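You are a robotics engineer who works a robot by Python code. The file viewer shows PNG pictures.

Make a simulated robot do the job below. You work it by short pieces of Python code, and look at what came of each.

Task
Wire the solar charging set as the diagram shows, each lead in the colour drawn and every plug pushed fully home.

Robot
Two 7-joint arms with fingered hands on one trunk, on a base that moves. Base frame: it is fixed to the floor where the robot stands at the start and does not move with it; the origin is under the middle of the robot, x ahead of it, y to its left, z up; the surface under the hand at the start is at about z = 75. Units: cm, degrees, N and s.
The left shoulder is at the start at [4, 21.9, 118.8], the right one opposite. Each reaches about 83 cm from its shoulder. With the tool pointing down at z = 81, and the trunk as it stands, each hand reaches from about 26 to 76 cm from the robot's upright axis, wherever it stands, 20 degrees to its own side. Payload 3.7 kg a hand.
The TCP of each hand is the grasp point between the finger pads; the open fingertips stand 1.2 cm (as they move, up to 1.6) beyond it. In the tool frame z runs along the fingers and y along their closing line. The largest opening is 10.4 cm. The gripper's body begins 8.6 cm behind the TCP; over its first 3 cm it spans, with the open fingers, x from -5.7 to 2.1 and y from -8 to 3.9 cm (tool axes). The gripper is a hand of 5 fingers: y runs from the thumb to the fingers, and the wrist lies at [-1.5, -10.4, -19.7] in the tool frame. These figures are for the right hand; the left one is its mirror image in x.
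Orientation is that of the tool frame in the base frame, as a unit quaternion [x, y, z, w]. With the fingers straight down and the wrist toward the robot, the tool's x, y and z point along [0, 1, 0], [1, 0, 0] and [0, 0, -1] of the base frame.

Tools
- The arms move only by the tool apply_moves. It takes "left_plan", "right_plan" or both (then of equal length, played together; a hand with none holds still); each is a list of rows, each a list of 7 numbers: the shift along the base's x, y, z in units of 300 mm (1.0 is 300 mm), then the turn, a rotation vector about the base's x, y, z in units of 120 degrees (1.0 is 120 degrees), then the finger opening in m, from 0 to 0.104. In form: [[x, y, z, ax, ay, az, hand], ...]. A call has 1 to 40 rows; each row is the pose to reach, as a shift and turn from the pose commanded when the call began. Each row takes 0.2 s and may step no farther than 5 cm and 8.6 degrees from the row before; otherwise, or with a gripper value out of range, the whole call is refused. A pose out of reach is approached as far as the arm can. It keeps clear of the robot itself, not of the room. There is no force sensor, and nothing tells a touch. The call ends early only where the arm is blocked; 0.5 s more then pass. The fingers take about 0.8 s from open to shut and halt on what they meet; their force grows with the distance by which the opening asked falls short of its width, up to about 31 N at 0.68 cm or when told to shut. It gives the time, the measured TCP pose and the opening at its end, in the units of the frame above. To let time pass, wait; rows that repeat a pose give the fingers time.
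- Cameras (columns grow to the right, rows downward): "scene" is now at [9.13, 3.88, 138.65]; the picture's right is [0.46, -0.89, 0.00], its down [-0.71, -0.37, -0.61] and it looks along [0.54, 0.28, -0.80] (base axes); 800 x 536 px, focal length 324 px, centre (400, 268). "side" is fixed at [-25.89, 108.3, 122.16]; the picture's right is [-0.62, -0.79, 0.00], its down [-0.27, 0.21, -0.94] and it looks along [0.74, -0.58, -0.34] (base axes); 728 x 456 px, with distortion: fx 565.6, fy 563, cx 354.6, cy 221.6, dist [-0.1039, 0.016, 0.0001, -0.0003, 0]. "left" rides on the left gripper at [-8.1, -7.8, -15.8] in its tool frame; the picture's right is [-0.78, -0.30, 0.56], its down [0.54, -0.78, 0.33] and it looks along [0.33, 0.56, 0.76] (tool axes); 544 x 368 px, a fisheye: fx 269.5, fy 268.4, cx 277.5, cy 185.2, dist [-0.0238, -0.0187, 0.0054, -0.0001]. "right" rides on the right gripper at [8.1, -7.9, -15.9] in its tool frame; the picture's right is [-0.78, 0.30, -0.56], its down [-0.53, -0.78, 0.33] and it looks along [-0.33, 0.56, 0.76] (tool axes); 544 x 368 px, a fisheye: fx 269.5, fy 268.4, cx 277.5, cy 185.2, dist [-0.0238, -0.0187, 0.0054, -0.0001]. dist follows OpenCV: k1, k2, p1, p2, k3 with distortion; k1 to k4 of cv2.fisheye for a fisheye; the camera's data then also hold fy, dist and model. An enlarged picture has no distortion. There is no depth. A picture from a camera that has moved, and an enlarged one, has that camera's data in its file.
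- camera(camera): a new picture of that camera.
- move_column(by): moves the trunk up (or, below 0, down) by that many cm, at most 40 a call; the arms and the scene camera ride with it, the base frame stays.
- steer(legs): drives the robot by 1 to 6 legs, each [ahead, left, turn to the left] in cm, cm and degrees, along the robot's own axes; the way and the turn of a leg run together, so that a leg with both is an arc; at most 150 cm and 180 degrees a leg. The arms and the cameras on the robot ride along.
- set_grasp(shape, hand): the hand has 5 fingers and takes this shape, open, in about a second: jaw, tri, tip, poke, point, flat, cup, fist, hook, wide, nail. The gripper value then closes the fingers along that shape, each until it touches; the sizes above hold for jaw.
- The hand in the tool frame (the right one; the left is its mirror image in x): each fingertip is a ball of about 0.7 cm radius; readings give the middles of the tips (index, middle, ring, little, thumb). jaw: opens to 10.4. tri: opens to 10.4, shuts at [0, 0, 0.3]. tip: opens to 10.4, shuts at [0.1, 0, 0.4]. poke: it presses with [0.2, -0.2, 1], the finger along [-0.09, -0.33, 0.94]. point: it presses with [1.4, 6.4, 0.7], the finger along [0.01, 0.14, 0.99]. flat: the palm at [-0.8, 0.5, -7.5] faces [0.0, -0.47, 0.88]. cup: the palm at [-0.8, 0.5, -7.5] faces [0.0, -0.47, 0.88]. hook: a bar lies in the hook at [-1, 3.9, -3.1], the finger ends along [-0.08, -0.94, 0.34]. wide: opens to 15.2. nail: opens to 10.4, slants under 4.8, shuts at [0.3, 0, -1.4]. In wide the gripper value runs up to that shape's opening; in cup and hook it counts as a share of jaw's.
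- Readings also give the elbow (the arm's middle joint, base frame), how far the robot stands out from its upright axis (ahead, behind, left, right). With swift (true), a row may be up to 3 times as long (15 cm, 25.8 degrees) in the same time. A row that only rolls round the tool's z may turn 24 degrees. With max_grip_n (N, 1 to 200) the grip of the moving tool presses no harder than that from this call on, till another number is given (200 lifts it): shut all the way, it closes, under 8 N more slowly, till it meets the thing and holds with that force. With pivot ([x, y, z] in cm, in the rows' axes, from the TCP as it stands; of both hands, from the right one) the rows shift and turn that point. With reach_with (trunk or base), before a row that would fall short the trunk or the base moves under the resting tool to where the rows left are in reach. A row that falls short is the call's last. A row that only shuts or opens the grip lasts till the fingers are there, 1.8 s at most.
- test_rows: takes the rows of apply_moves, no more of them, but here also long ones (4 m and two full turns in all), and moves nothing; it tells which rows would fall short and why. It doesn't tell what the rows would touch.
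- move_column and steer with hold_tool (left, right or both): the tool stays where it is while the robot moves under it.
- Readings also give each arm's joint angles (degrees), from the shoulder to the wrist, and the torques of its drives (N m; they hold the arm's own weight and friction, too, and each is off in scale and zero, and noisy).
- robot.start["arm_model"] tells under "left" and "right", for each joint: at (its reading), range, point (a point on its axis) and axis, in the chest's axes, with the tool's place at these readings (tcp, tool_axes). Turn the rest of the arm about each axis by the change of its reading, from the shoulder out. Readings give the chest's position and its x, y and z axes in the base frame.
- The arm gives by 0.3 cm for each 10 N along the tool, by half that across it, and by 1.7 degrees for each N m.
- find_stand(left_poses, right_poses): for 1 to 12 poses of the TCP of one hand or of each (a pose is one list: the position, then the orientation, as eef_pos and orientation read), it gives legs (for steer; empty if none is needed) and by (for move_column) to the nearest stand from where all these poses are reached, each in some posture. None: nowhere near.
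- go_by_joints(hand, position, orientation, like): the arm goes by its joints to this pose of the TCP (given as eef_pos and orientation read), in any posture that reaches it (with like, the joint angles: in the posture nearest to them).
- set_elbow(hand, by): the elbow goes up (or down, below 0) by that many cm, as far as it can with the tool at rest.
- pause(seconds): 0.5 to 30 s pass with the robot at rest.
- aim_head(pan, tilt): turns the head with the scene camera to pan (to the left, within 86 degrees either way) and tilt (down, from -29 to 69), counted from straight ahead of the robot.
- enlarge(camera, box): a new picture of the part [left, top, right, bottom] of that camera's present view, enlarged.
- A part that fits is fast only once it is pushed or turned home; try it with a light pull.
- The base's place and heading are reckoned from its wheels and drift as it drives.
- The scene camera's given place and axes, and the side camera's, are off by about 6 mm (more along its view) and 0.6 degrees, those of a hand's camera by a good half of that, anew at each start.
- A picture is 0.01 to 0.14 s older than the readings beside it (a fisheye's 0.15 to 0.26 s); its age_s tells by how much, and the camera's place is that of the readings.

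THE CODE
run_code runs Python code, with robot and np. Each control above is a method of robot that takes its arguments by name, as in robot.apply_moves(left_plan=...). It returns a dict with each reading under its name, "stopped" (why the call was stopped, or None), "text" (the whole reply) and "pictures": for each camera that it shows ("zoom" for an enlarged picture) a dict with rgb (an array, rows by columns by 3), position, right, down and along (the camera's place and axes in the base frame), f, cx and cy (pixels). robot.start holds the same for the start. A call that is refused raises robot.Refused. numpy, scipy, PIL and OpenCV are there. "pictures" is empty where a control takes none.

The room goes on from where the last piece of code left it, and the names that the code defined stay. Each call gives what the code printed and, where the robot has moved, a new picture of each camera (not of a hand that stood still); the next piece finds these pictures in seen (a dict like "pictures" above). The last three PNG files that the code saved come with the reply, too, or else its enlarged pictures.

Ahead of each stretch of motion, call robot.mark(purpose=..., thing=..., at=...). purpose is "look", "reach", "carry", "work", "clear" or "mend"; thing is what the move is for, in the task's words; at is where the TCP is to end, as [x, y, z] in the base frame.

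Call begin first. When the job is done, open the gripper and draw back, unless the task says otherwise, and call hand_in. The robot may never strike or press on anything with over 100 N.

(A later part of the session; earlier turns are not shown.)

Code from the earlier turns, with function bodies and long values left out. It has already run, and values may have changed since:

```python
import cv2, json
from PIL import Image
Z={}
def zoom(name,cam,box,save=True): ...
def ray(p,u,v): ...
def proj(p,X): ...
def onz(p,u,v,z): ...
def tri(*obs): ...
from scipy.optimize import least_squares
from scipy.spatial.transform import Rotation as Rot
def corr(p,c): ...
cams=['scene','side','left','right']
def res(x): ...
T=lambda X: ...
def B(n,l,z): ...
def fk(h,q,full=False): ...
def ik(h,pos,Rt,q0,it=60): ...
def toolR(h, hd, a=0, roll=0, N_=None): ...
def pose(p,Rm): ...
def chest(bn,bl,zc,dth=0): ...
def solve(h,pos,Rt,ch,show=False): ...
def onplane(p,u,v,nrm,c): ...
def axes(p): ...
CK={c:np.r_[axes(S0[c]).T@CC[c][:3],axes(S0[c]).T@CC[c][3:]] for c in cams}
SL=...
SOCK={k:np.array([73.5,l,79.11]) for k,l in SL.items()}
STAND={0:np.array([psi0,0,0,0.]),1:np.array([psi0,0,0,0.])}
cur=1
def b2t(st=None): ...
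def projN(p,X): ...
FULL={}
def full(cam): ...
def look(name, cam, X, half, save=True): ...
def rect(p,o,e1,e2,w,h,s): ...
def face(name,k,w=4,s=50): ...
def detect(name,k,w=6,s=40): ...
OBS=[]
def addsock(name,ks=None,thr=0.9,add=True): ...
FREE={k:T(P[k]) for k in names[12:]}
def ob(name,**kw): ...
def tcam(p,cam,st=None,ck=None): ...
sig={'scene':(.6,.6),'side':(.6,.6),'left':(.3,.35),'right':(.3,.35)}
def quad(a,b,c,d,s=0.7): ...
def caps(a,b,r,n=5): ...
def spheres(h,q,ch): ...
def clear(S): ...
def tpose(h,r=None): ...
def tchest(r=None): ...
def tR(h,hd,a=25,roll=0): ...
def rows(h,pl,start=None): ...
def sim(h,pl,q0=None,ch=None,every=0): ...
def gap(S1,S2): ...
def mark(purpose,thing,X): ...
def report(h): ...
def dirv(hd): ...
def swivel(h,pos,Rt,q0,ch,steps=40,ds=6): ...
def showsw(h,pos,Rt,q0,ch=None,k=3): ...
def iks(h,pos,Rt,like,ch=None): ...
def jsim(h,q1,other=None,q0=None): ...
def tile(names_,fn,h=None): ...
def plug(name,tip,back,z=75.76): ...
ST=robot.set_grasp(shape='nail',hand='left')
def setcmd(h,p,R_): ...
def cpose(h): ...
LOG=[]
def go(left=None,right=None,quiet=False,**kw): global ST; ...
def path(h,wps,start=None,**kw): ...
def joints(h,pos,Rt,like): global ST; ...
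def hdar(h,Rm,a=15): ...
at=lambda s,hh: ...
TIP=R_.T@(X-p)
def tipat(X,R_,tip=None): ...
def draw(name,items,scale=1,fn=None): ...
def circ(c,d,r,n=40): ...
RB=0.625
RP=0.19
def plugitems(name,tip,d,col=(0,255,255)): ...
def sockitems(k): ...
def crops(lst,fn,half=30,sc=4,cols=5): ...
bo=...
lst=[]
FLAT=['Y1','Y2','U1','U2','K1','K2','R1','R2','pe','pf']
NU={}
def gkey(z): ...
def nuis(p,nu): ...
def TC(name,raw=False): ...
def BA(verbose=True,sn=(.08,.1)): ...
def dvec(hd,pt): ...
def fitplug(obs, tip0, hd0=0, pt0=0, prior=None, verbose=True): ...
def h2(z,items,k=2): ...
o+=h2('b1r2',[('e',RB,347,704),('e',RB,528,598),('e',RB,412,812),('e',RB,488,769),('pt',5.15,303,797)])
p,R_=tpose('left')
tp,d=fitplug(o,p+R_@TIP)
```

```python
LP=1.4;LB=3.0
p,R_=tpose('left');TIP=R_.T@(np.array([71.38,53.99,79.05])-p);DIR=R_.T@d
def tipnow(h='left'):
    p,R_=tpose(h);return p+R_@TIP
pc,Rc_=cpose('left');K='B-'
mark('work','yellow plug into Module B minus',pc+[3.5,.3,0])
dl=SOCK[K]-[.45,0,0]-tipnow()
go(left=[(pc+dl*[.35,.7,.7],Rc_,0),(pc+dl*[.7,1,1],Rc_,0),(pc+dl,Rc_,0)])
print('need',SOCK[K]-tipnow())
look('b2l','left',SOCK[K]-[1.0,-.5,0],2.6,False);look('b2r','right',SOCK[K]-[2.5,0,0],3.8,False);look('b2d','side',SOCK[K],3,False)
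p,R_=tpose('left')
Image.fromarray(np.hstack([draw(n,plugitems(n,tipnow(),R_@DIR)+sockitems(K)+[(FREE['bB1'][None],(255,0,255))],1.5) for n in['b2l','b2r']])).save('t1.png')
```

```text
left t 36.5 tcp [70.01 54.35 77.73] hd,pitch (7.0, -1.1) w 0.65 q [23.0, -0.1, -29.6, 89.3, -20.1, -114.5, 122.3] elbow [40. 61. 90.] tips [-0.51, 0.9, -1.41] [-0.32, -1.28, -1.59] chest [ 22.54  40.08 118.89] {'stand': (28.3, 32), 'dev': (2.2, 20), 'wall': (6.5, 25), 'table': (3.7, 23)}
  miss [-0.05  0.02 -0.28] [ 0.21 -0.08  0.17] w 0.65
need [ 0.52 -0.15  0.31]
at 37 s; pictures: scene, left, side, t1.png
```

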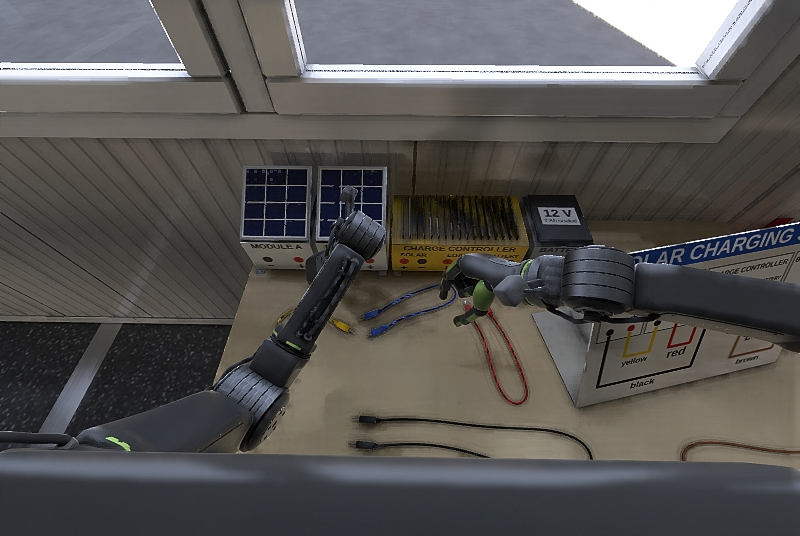

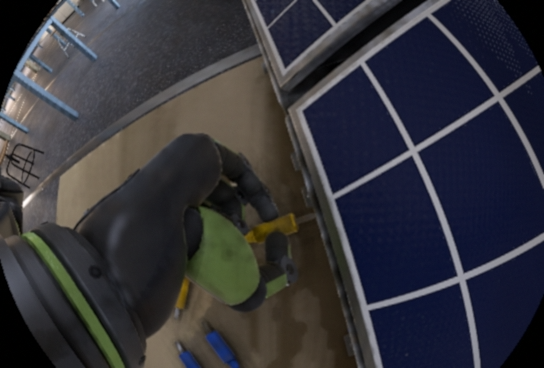

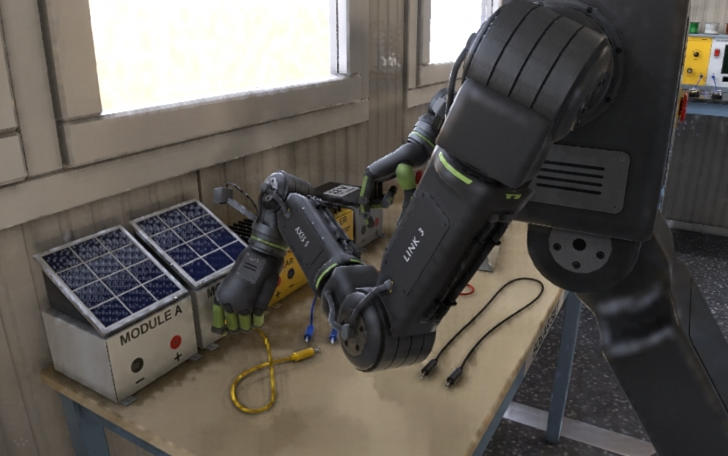

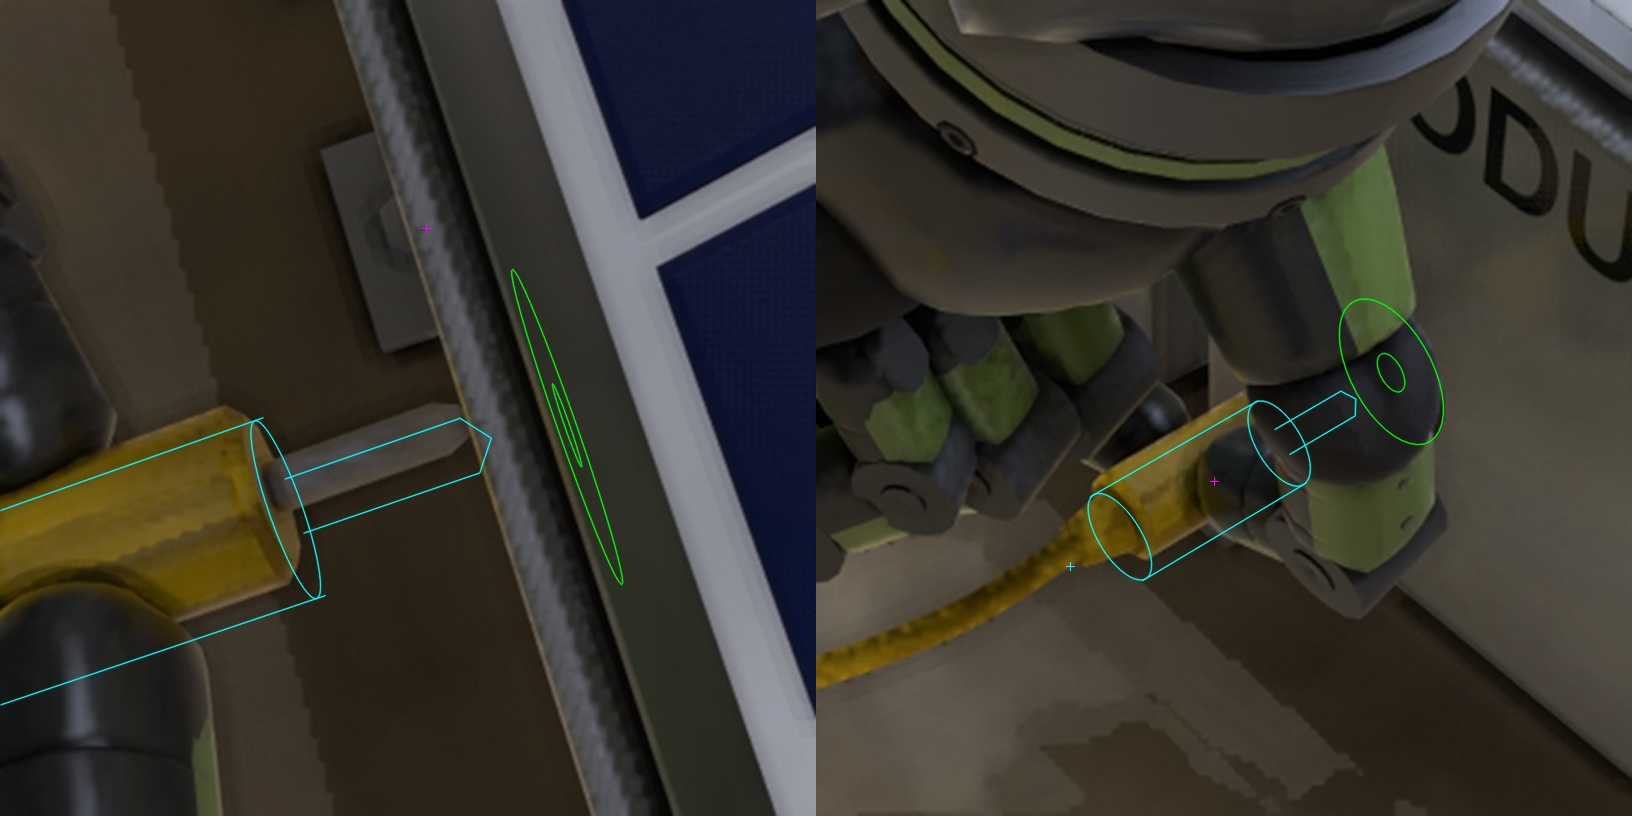

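```python
for r in LOG:print(r['t'],r['right_eef_pos'],r['right_orientation'],r['chest position'],r['chest axes'][2],r['left_eef_pos'],r['robot x, y, heading'])
def camintool(h,pic,r):
    Rt=Rot.from_quat(r[h+'_orientation']).as_matrix();return Rt.T@(pic['position']-r[h+'_eef_pos']),np.degrees(Rot.from_matrix(Rt.T@axes(pic)).as_rotvec())
for r in LOG:
    for h in('left','right'):
        if h in r['pictures']:print(r['t'],h,*camintool(h,r['pictures'][h],r))
for n in['b1l2','b2l']:print(n,Z[n]['position'],Z[n]['f'],Z[n]['cx'],Z[n]['cy'],Z[n]['along'])
print(camintool('left',full('left'),ST),camintool('right',full('right'),ST),FULL['right']['position'])
print(robot.camera(camera='left')['text'])
```

```text
25.0 [41.09, 49.02, 90.97] [0.377, 0.901, 0.083, -0.197] [6.73, 45.13, 118.79] [0.0008, 0.0005, 1.0] [30.45, 73.7, 75.73] [6.63, 45.38, 20.6]
26.3 [41.06, 48.97, 90.98] [0.377, 0.901, 0.084, -0.197] [6.75, 45.18, 118.71] [0.0004, 0.0, 1.0] [30.08, 73.8, 74.32] [6.63, 45.38, 20.6]
27.1 [41.06, 48.98, 90.97] [0.377, 0.901, 0.084, -0.197] [6.75, 45.2, 118.7] [0.0005, 0.0001, 1.0] [30.11, 73.81, 74.31] [6.63, 45.38, 20.6]
28.1 [41.07, 49.01, 90.98] [0.377, 0.901, 0.084, -0.197] [6.77, 45.22, 118.7] [0.0006, 0.0004, 1.0] [30.19, 73.95, 74.31] [6.63, 45.38, 20.6]
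29.5 [41.09, 49.01, 90.97] [0.377, 0.901, 0.084, -0.197] [6.66, 45.27, 118.66] [0.0007, 0.0005, 1.0] [29.98, 73.76, 77.87] [6.63, 45.38, 20.6]
34.9 [41.16, 48.98, 90.77] [0.377, 0.901, 0.084, -0.198] [6.9, 45.0, 118.79] [0.0018, -0.0006, 1.0] [45.08, 73.97, 77.86] [6.63, 45.38, 20.6]
36.5 [41.17, 48.99, 90.77] [0.377, 0.901, 0.084, -0.198] [6.91, 45.02, 118.77] [0.0019, -0.0005, 1.0] [46.43, 74.94, 77.61] [6.63, 45.38, 20.6]
b1l2 [50.99 71.56 96.04] 1766.1 -10.0 158.0 [-0.31  0.3  -0.9 ]
b2l [52.26 72.65 95.98] 1766.1 57.9 82.0 [-0.31  0.3  -0.9 ]
(array([ -8.14,  -7.77, -15.82]), array([ -38.56,  -38.36, -143.6 ])) (array([  8.15,  -7.92, -16.08]), array([-38.75,  38.51, 143.66])) [ 35.05  43.87 108.77]
taken
at 37 s; pictures: none, as the robot has not moved
```

```python
def like(name,ref,dp=np.zeros(3),dR=np.eye(3),about=None):
    # camera of picture name = camera of picture ref carried by a known motion
    a=TC(ref);raw=TC(name,True);k=gkey(name)
    pos=a['position']+dp if about is None else about+dR@(a['position']-about)+dp
    NU[k]=np.r_[pos-raw['position'],np.degrees(Rot.from_matrix(dR@axes(a)@axes(raw).T).as_rotvec())];return NU[k]
print(like('b2l','b1l2',dl),gkey('b2r')==gkey('b1r2'),Z['b2l']['along'],Z['b1l2']['along'])
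c1=onz(TC('b1l2'),505/2,210/2,75.28);c2=onz(TC('b1l2'),599/2,476/2,75.28)
tp=np.array([71.38,53.99,79.05])+dl
Image.fromarray(np.hstack([draw(n,plugitems(n,tp,d)+sockitems(K)+[(x[None],(255,0,255)) for x in(c1,c2,FREE['bB1'])],1.5) for n in['b2l','b2r']])).save('t1.png')
```

```text
[ 0.09 -0.26  0.1   0.02 -0.1  -0.44] True [-0.31  0.3  -0.9 ] [-0.31  0.3  -0.9 ]
at 37 s; pictures: t1.png
```

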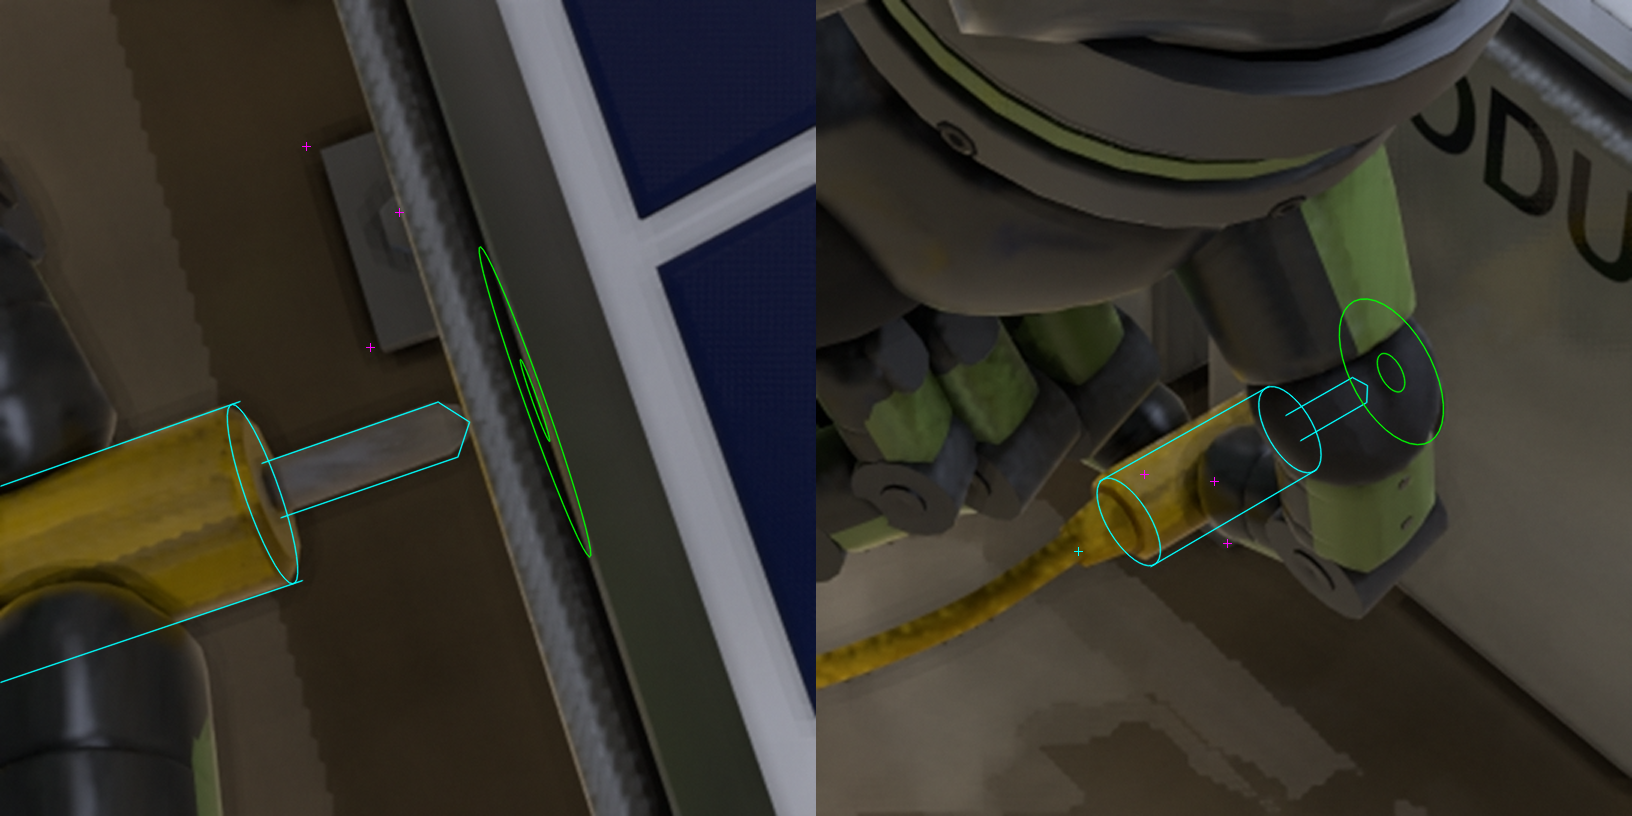

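```python
pc,Rc_=cpose('left')
go(left=[(pc+[x,-.04,0],Rc_,0) for x in(.3,.6,.85,1.1)])
def same(name,ref,save=False):
    return zoom(name,Z[ref]['cam'],Z[ref]['box'],save)
def zoom(name,cam,box,save=True):
    p=robot.enlarge(camera=cam,box=box)['pictures']['zoom'];Z[name]=p;p['cam']=cam;p['st']=cur;p['box']=box
    if save:Image.fromarray(p['rgb']).save(name+'.png')
    return p
look('b3l','left',SOCK[K]-[1.5,-.5,0],2.6,False);look('b3r','right',SOCK[K]-[2.5,0,0],3.8,False)
print(like('b3l','b2l',np.array([1.1,-.04,0])))
tp=tp+[1.1,-.04,0]
Image.fromarray(np.hstack([draw(n,plugitems(n,tp,d)+sockitems(K)+[(x[None],(255,0,255)) for x in(c1,c2,FREE['bB1'])],1.5) for n in['b3l','b3r']])).save('t1.png')
```

```text
left t 37.8 tcp [70.98 54.33 77.91] hd,pitch (7.0, -1.2) w 0.63 q [24.7, -0.8, -29.2, 86.8, -19.9, -113.7, 122.0] elbow [41. 61. 91.] tips [-0.36, 0.87, -1.34] [-0.3, -1.25, -1.56] chest [ 22.48  40.07 118.89] {'stand': (28.2, 32), 'dev': (1.2, 20), 'wall': (5.5, 25), 'table': (3.9, 23)}
  miss [-0.18  0.04 -0.1 ] [0.22 0.03 0.16] w 0.63
[ 0.13 -0.06 -0.14  0.06 -0.12 -0.36]
at 38 s; pictures: scene, left, side, t1.png
```

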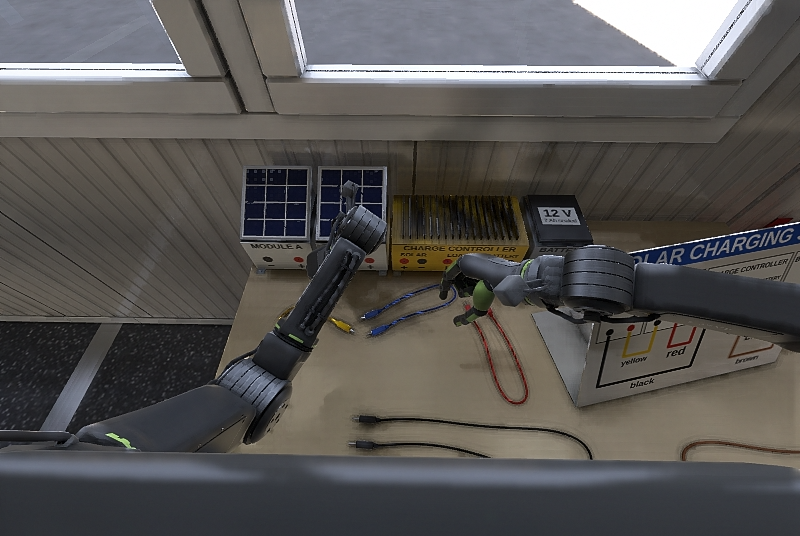

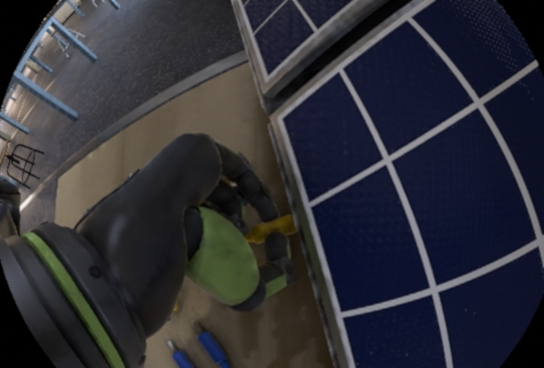

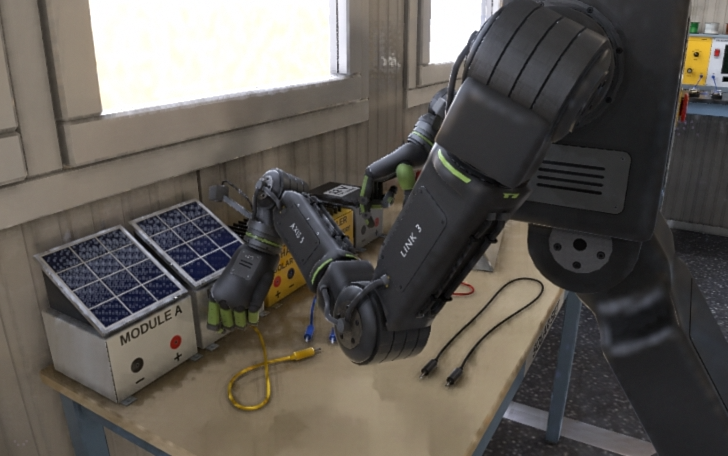

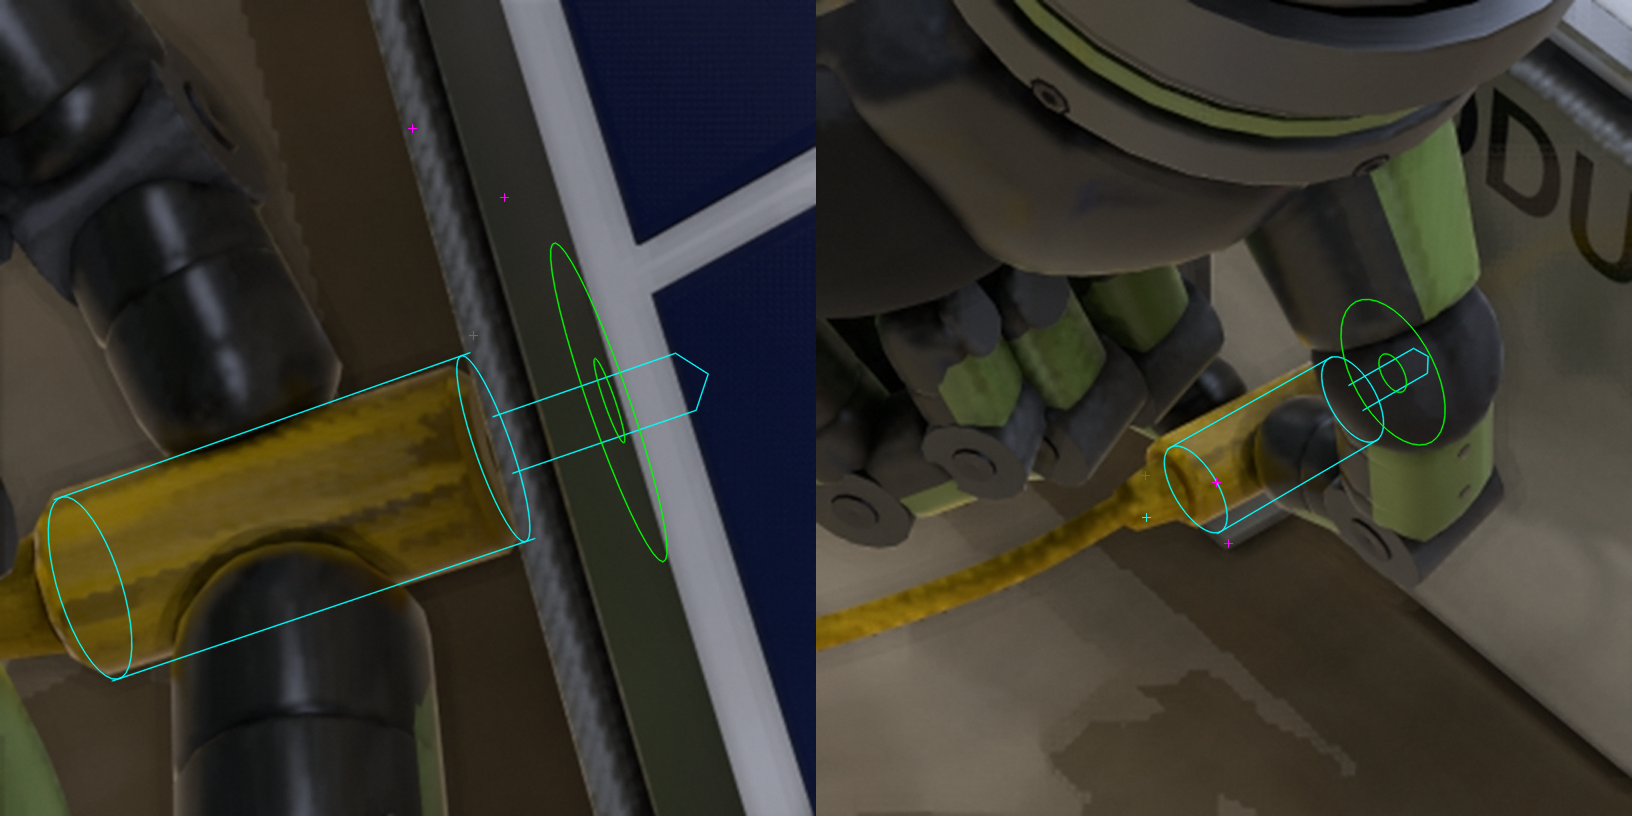

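```python
pc,Rc_=cpose('left')
go(left=[(pc+[x,0,0],Rc_,0) for x in(.3,.6,.9,1.1,1.3)],max_grip_n=18)
look('b4l','left',SOCK[K]-[1.5,-.5,0],2.6,False);look('b4r','right',SOCK[K]-[2.5,0,0],3.8,False)
print(like('b4l','b3l',np.array([1.3,0,0])))
home=SOCK[K]+[LP,0,0]
Image.fromarray(np.hstack([draw(n,plugitems(n,home,np.array([1.,0,0]))+sockitems(K),1.5) for n in['b4l','b4r']])).save('t1.png')
print(ST['left_joint torques'],LOG[-2]['left_joint torques'],LOG[-3]['left_joint torques'])
```

```text
left t 39.3 tcp [72.01 54.32 78.03] hd,pitch (7.0, -1.2) w 0.44 q [26.3, -1.3, -28.6, 83.9, -19.7, -112.4, 121.9] elbow [42. 60. 91.] tips [-0.37, 0.78, -1.32] [0.0, -1.24, -1.56] chest [ 22.44  40.17 118.99] {'stand': (28.6, 32), 'dev': (0.1, 20), 'wall': (4.4, 25), 'table': (3.9, 23)}
  miss [-0.45  0.03  0.02] [0.22 0.03 0.16] w 0.44
[ 0.39 -0.16 -0.03  0.01 -0.18 -0.49]
[20.93, -2.39, 2.4, 6.97, -0.74, 2.58, 0.16] [17.62, -3.09, 1.22, 5.94, -0.53, 1.0, 0.09] [13.88, -3.76, 1.38, 6.4, -0.34, -0.09, 0.09]
at 39 s; pictures: scene, left, side, t1.png
```

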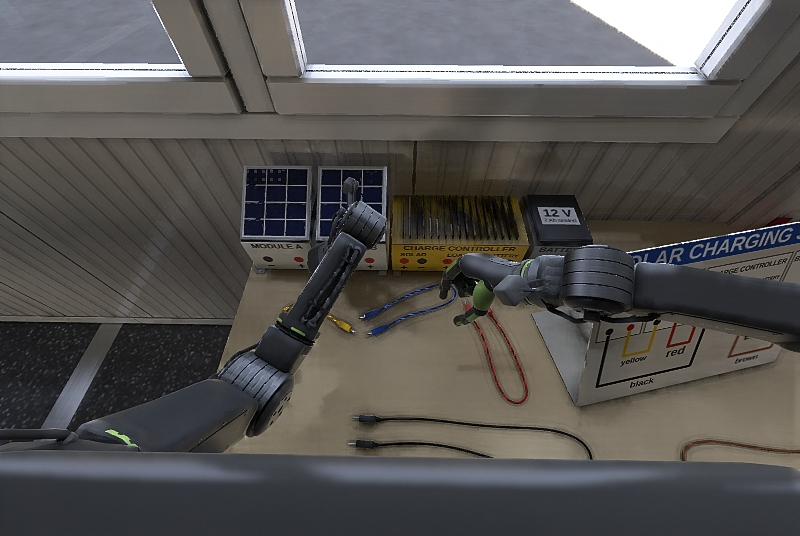

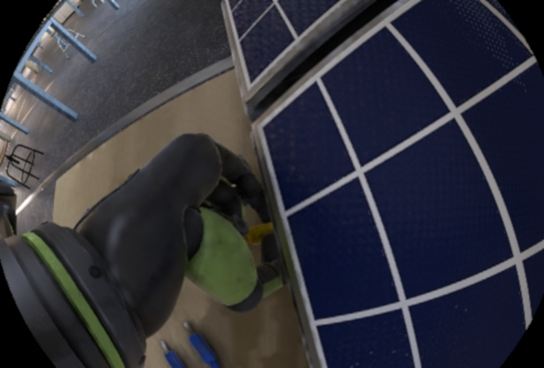

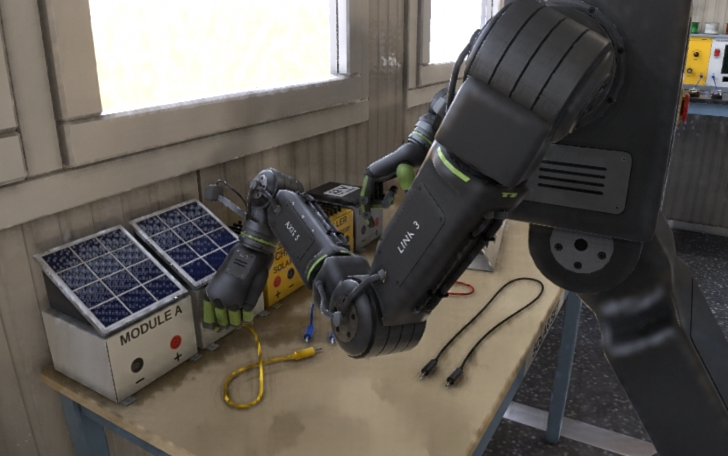

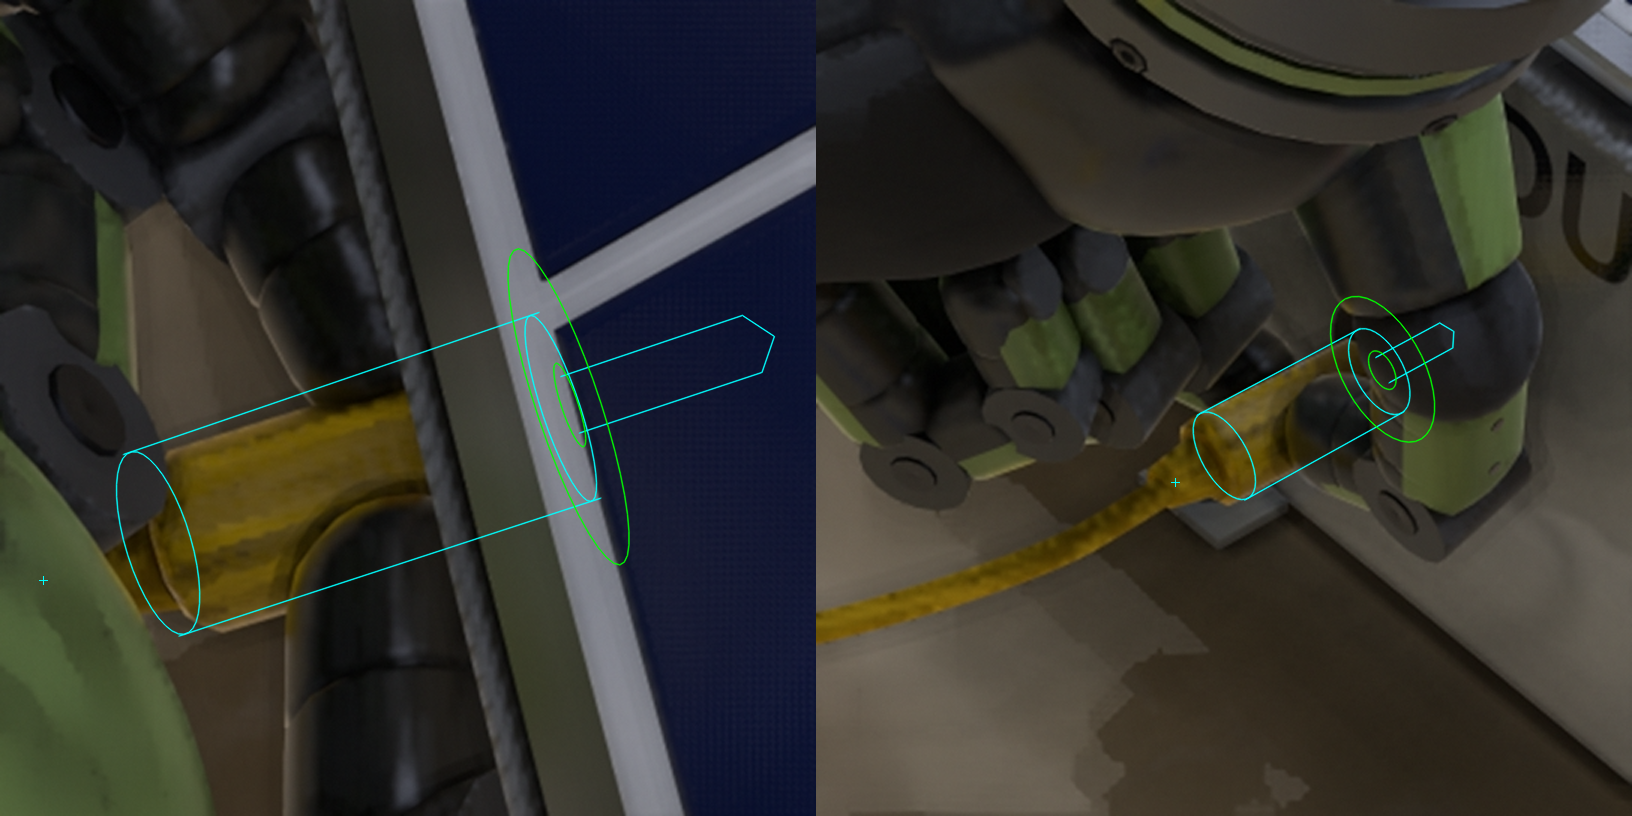

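```python
def align(pairs,ref=None,sn=(.12,.15)):
    # pairs: (picture, 3D point, uv), all of one camera state; fits that state's small pose error
    z0=pairs[0][0];k=gkey(z0);raws={z:TC(z,True) for z,_,_ in pairs};nu0=np.zeros(6) if ref is None else ref
    def res(nu):
        r=[]
        for z,X,uv in pairs:
            p=nuis(raws[z],nu);r+=list((projN(p,X)[0]-uv)*np.linalg.norm(X-p['position'])/p['f']/.015)
        return np.r_[r,(nu-nu0)/np.repeat(sn,3)]
    s=least_squares(res,nu0);NU[k]=s.x;print('align',z0,s.x,'res',(np.abs(s.fun[:-6]).max()*.015).round(3))
def alignsock(cam,ks,half=3,tag='tmp',extra=[]):
    prs=list(extra)
    for k in ks:
        n=tag+cam+k;look(n,cam,SOCK[k],half,False);d=detect(n,k)
        if d is not None and d[1]>.9:prs.append((n,SOCK[k],d[0]));print(k,round(d[1],2),end=' ')
    if prs:align(prs)
alignsock('right',['B+','S+','A+'],4)
o=draw('b4r',plugitems('b4r',home,np.array([1.,0,0]))+sockitems(K)+[(x[None],(255,0,255)) for x in(c1,c2,FREE['bB1'])],2)
Image.fromarray(o).save('t1.png')
```

```text
B+ 0.99 S+ 0.99 align tmprightB+ [-0.03 -0.01  0.04  0.02 -0.    0.02] res 0.004
at 39 s; pictures: t1.png
```

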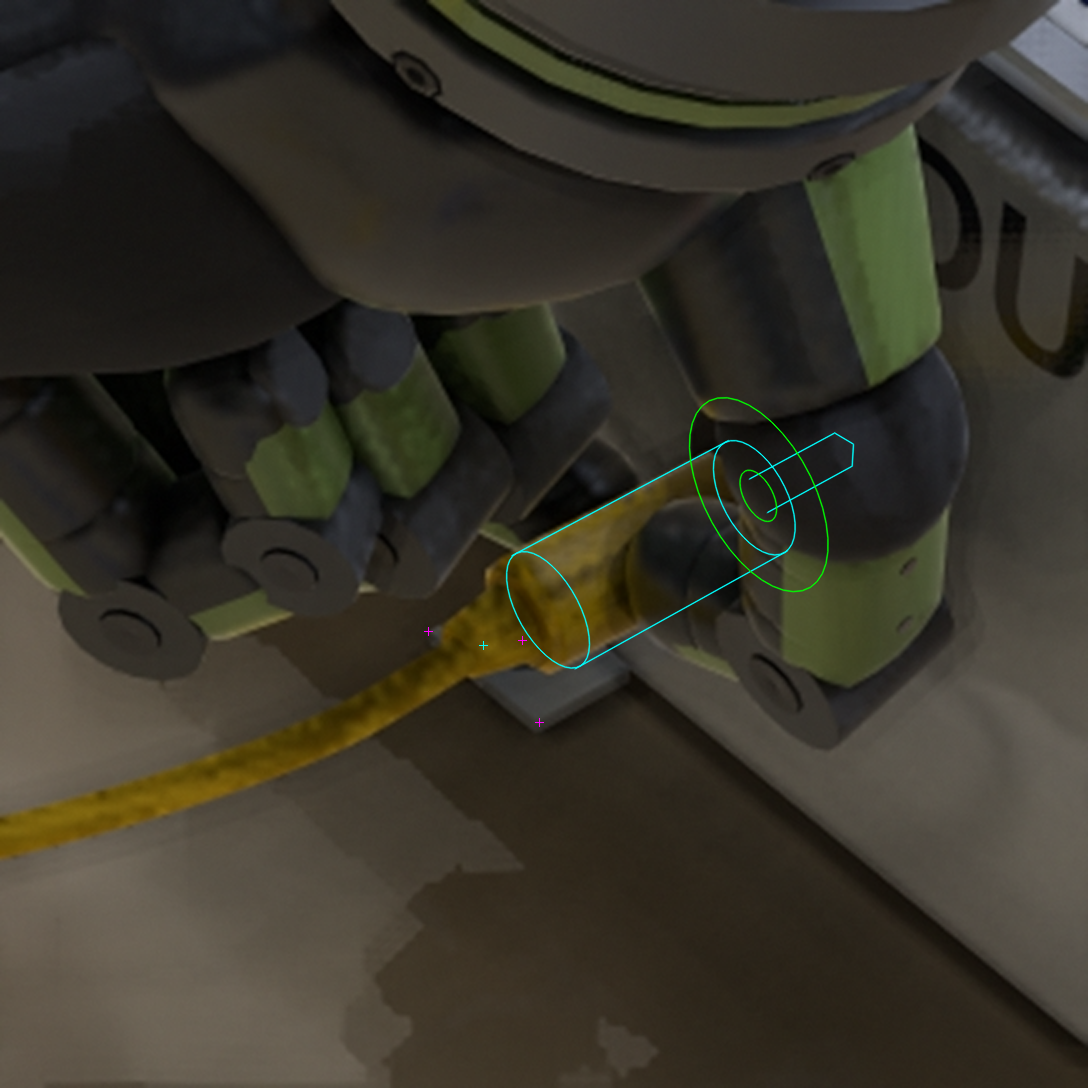

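```python
pc,Rc_=cpose('left')
go(left=[(pc+[x,0,0],Rc_,0) for x in(.15,.3,.45,.55)],max_grip_n=24)
look('b5l','left',SOCK[K]-[1.5,-.5,0],2.6,False);look('b5r','right',SOCK[K]-[2.5,0,0],3.8,False)
alignsock('right',['B+','S+'],4)
Image.fromarray(np.hstack([Z['b5l']['rgb'].repeat(2,0).repeat(2,1),draw('b5r',plugitems('b5r',home,np.array([1.,0,0]))+sockitems(K),2)])).save('t1.png')
print(ST['left_joint torques'])
```

```text
left t 40.3 tcp [72.24 54.36 77.87] hd,pitch (7.0, -1.5) w 0.41 q [26.9, -1.6, -28.5, 82.8, -19.5, -112.2, 121.7] elbow [42. 60. 92.] tips [-0.38, 0.9, -1.32] [-0.14, -1.22, -1.64] chest [ 22.28  40.11 118.82] {'stand': (28.5, 32), 'dev': (-0.0, 20), 'wall': (4.2, 25), 'table': (3.7, 23)}
  miss [-0.77  0.07 -0.14] [0.14 0.28 0.11] w 0.41
B+ 0.99 S+ 0.99 align tmprightB+ [-0.04 -0.04 -0.07 -0.09  0.08  0.01] res 0.003
[26.3, -2.71, 2.56, 8.14, -1.35, 4.34, 0.34]
at 40 s; pictures: scene, side
```

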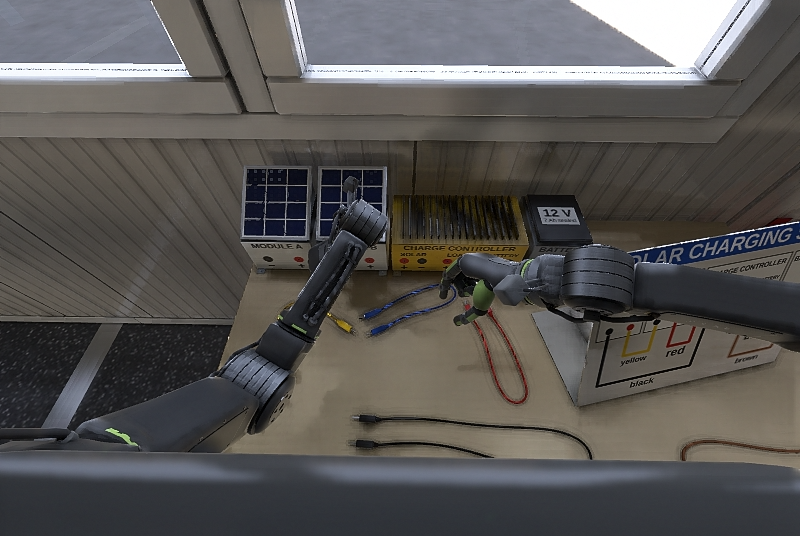

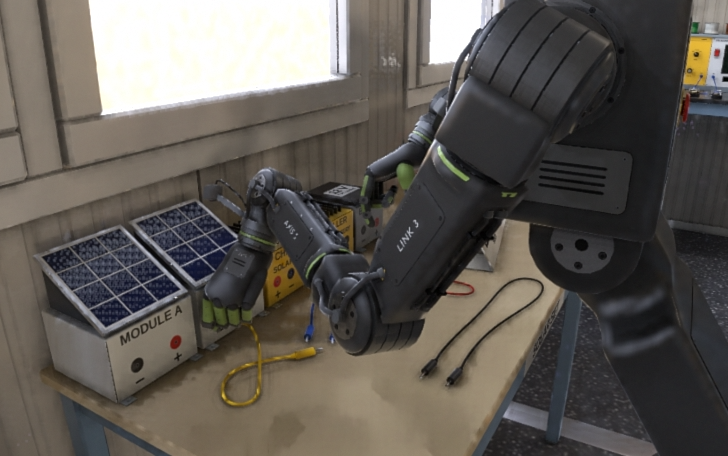

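View /workdir/runs/start0/t1.png

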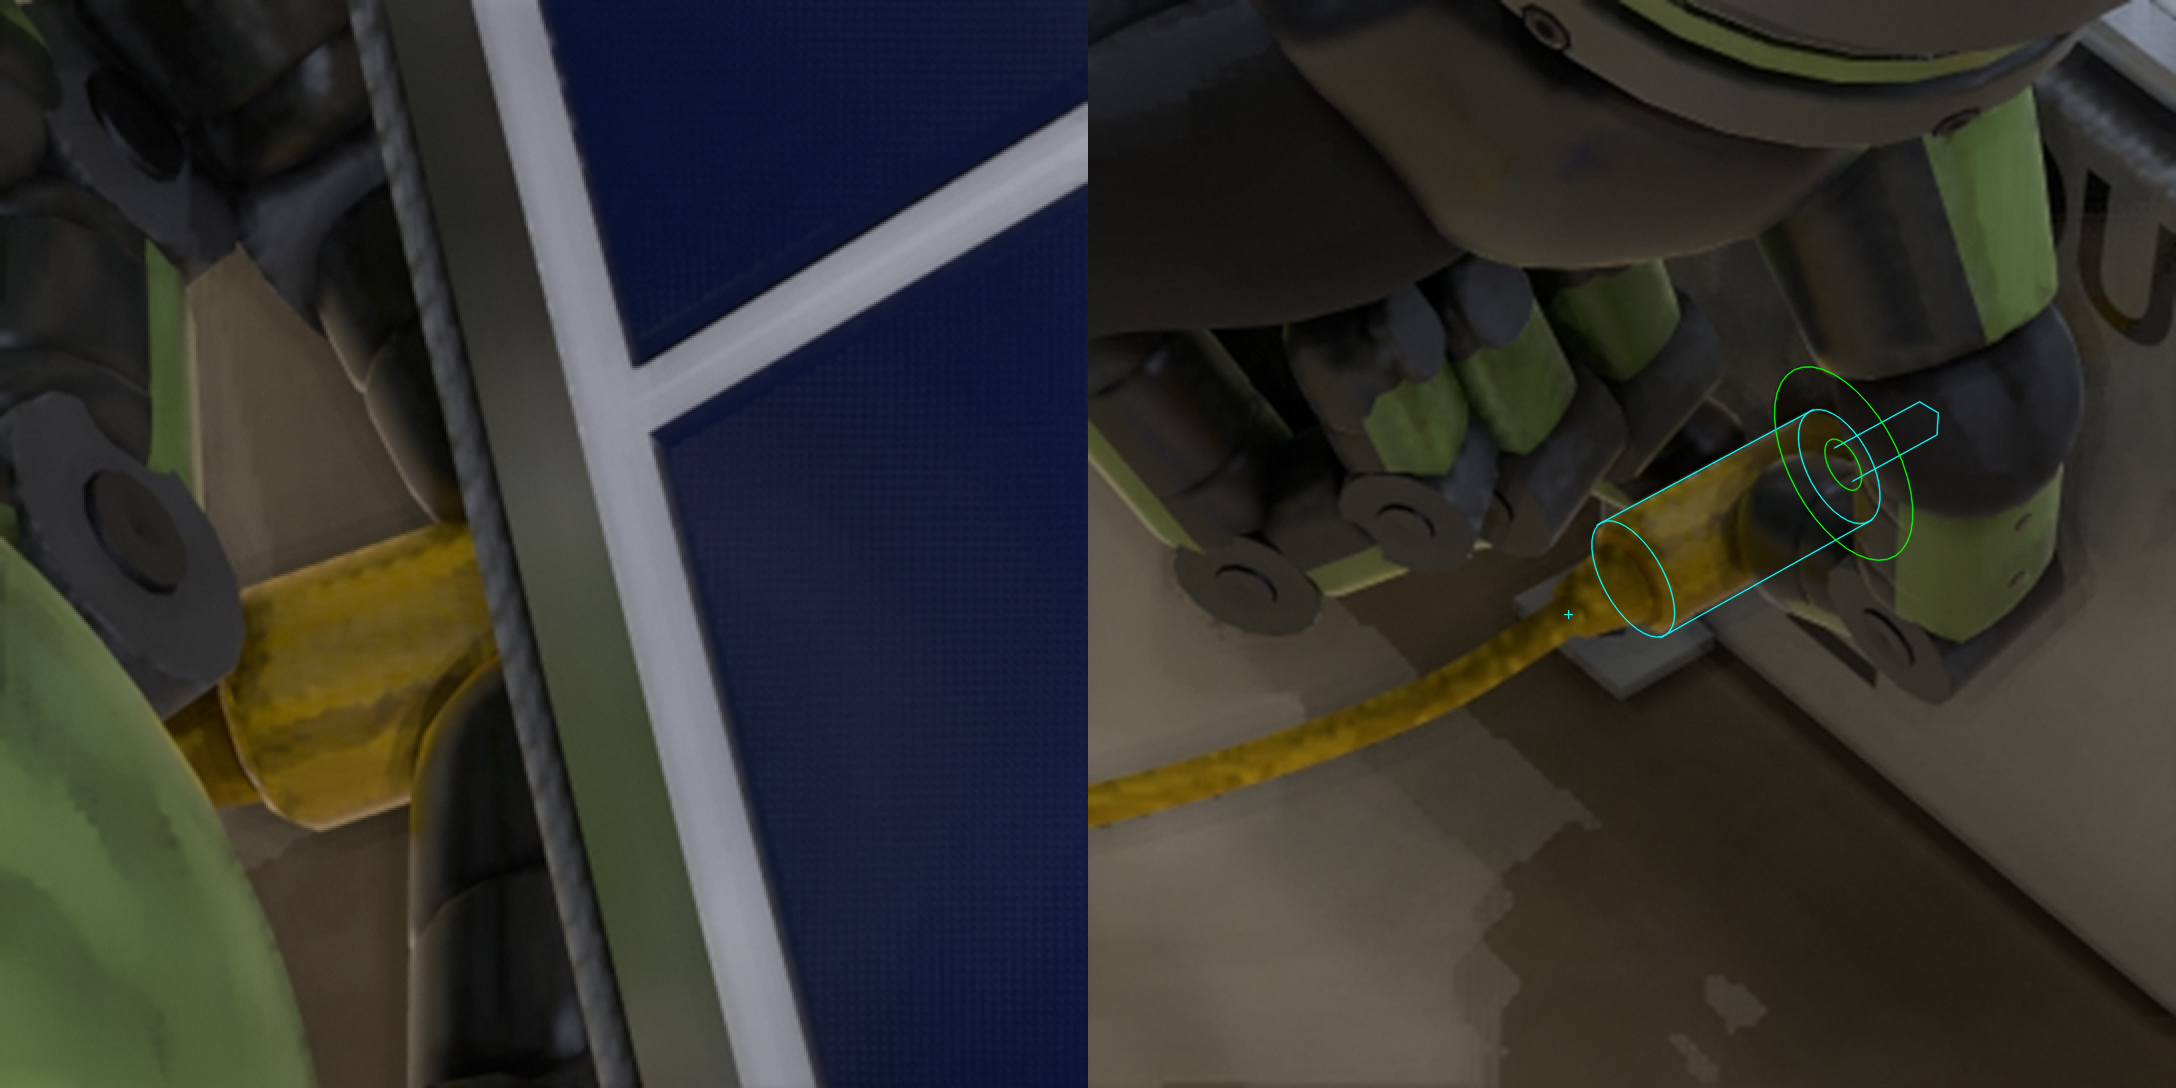

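```python
pc,Rc_=cpose('left')
go(left=[(pc+[x,0,0],Rc_,0) for x in(-.4,-.75,-.92)])
look('b6r','right',SOCK[K]-[2.5,0,0],3.8,False)
alignsock('right',['B+','S+'],4)
Image.fromarray(draw('b6r',plugitems('b6r',home,np.array([1.,0,0]))+sockitems(K),2)).save('pull1.png')
print(ST['left_joint torques'])
look('y1s','scene',[56,55,75.7],7)
```

```text
left t 41.2 tcp [72.14 54.24 77.84] hd,pitch (7.0, -1.1) w 0.4 q [26.2, -1.5, -28.6, 84.0, -19.9, -112.4, 121.8] elbow [42. 61. 91.] tips [-0.38, 0.9, -1.32] [-0.21, -1.2, -1.54] chest [ 22.6   40.14 118.94] {'stand': (28.5, 32), 'dev': (0.0, 20), 'wall': (4.4, 25), 'table': (3.8, 23)}
  miss [ 0.05 -0.05 -0.17] [ 0.1  -0.07  0.15] w 0.4
B+ 0.99 S+ 0.99 align tmprightB+ [-0.04 -0.05 -0.02 -0.04  0.05 -0.02] res 0.003
[18.08, -4.25, 1.87, 6.96, -0.43, 0.77, 0.04]
at 41 s; pictures: scene, side, pull1.png, y1s.png
```

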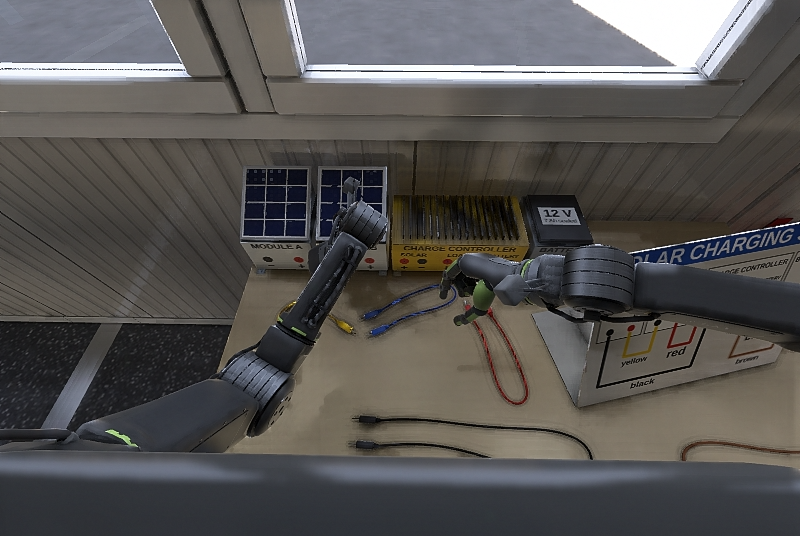

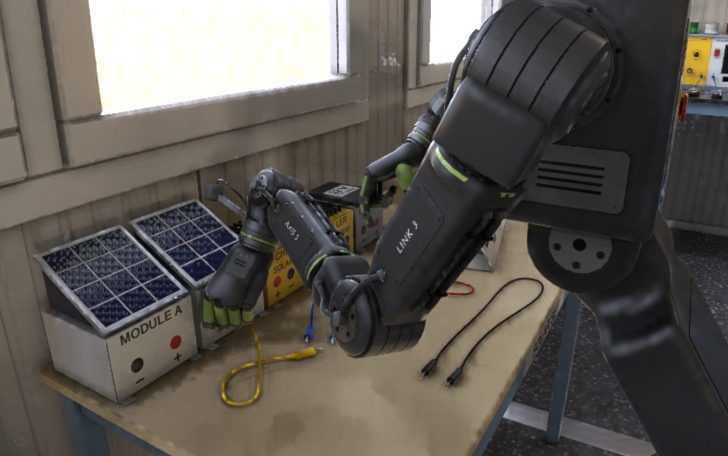

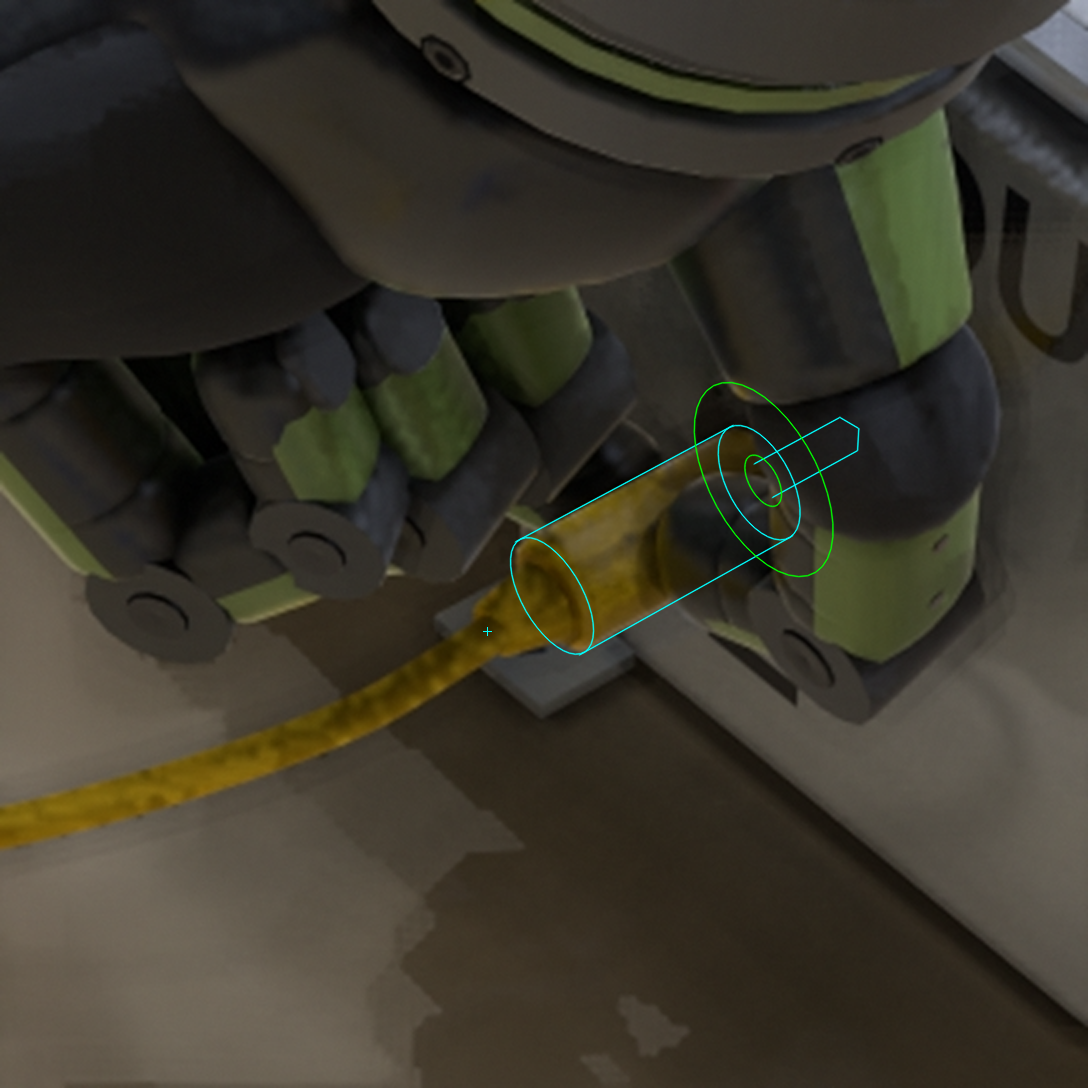

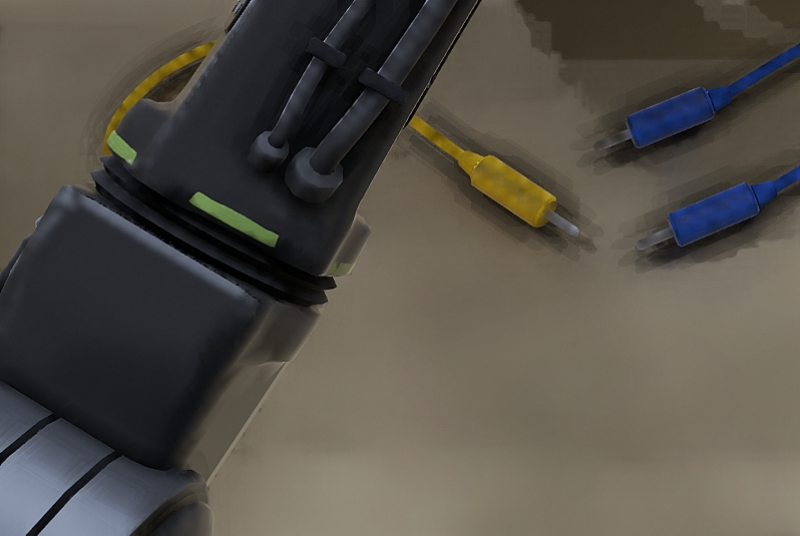

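```python
pc,Rc_=cpose('left')
go(left=[(pc+[x,0,0],Rc_,0) for x in(-.1,-.2)])
look('b7r','right',SOCK[K]-[2.5,0,0],3.8,False)
alignsock('right',['B+','S+'],4)
Image.fromarray(draw('b7r',plugitems('b7r',home,np.array([1.,0,0]))+sockitems(K),1.5)).save('pull2.png')
print(ST['left_joint torques'])
tp,hd=plug('y1s',(578,233),(462,158));print(onz(TC('y1s'),596,148,75.74),FREE['U1'])
look('y1d','side',[58,58,76],9)
```

```text
left t 41.8 tcp [71.96 54.21 77.96] hd,pitch (6.9, -1.1) w 0.38 q [25.9, -1.5, -28.7, 84.7, -20.1, -112.6, 121.8] elbow [42. 60. 91.] tips [-0.42, 0.84, -1.29] [-0.28, -1.26, -1.46] chest [ 22.55  40.1  118.89] {'stand': (28.3, 32), 'dev': (0.3, 20), 'wall': (4.7, 25), 'table': (3.8, 23)}
  miss [ 0.07 -0.08 -0.05] [-0.   -0.07  0.03] w 0.38
B+ 0.99 S+ 0.99 align tmprightB+ [-0.04 -0.05 -0.03 -0.04  0.05 -0.02] res 0.002
[15.68, -4.51, 1.24, 7.23, -0.21, -0.72, 0.03]
plug y1s [57.4  49.2  75.76] len 5.11 hd -122.1
[60.59 48.87 75.74] [60.63 48.93 75.73]
at 42 s; pictures: scene, side, pull2.png, y1d.png
```

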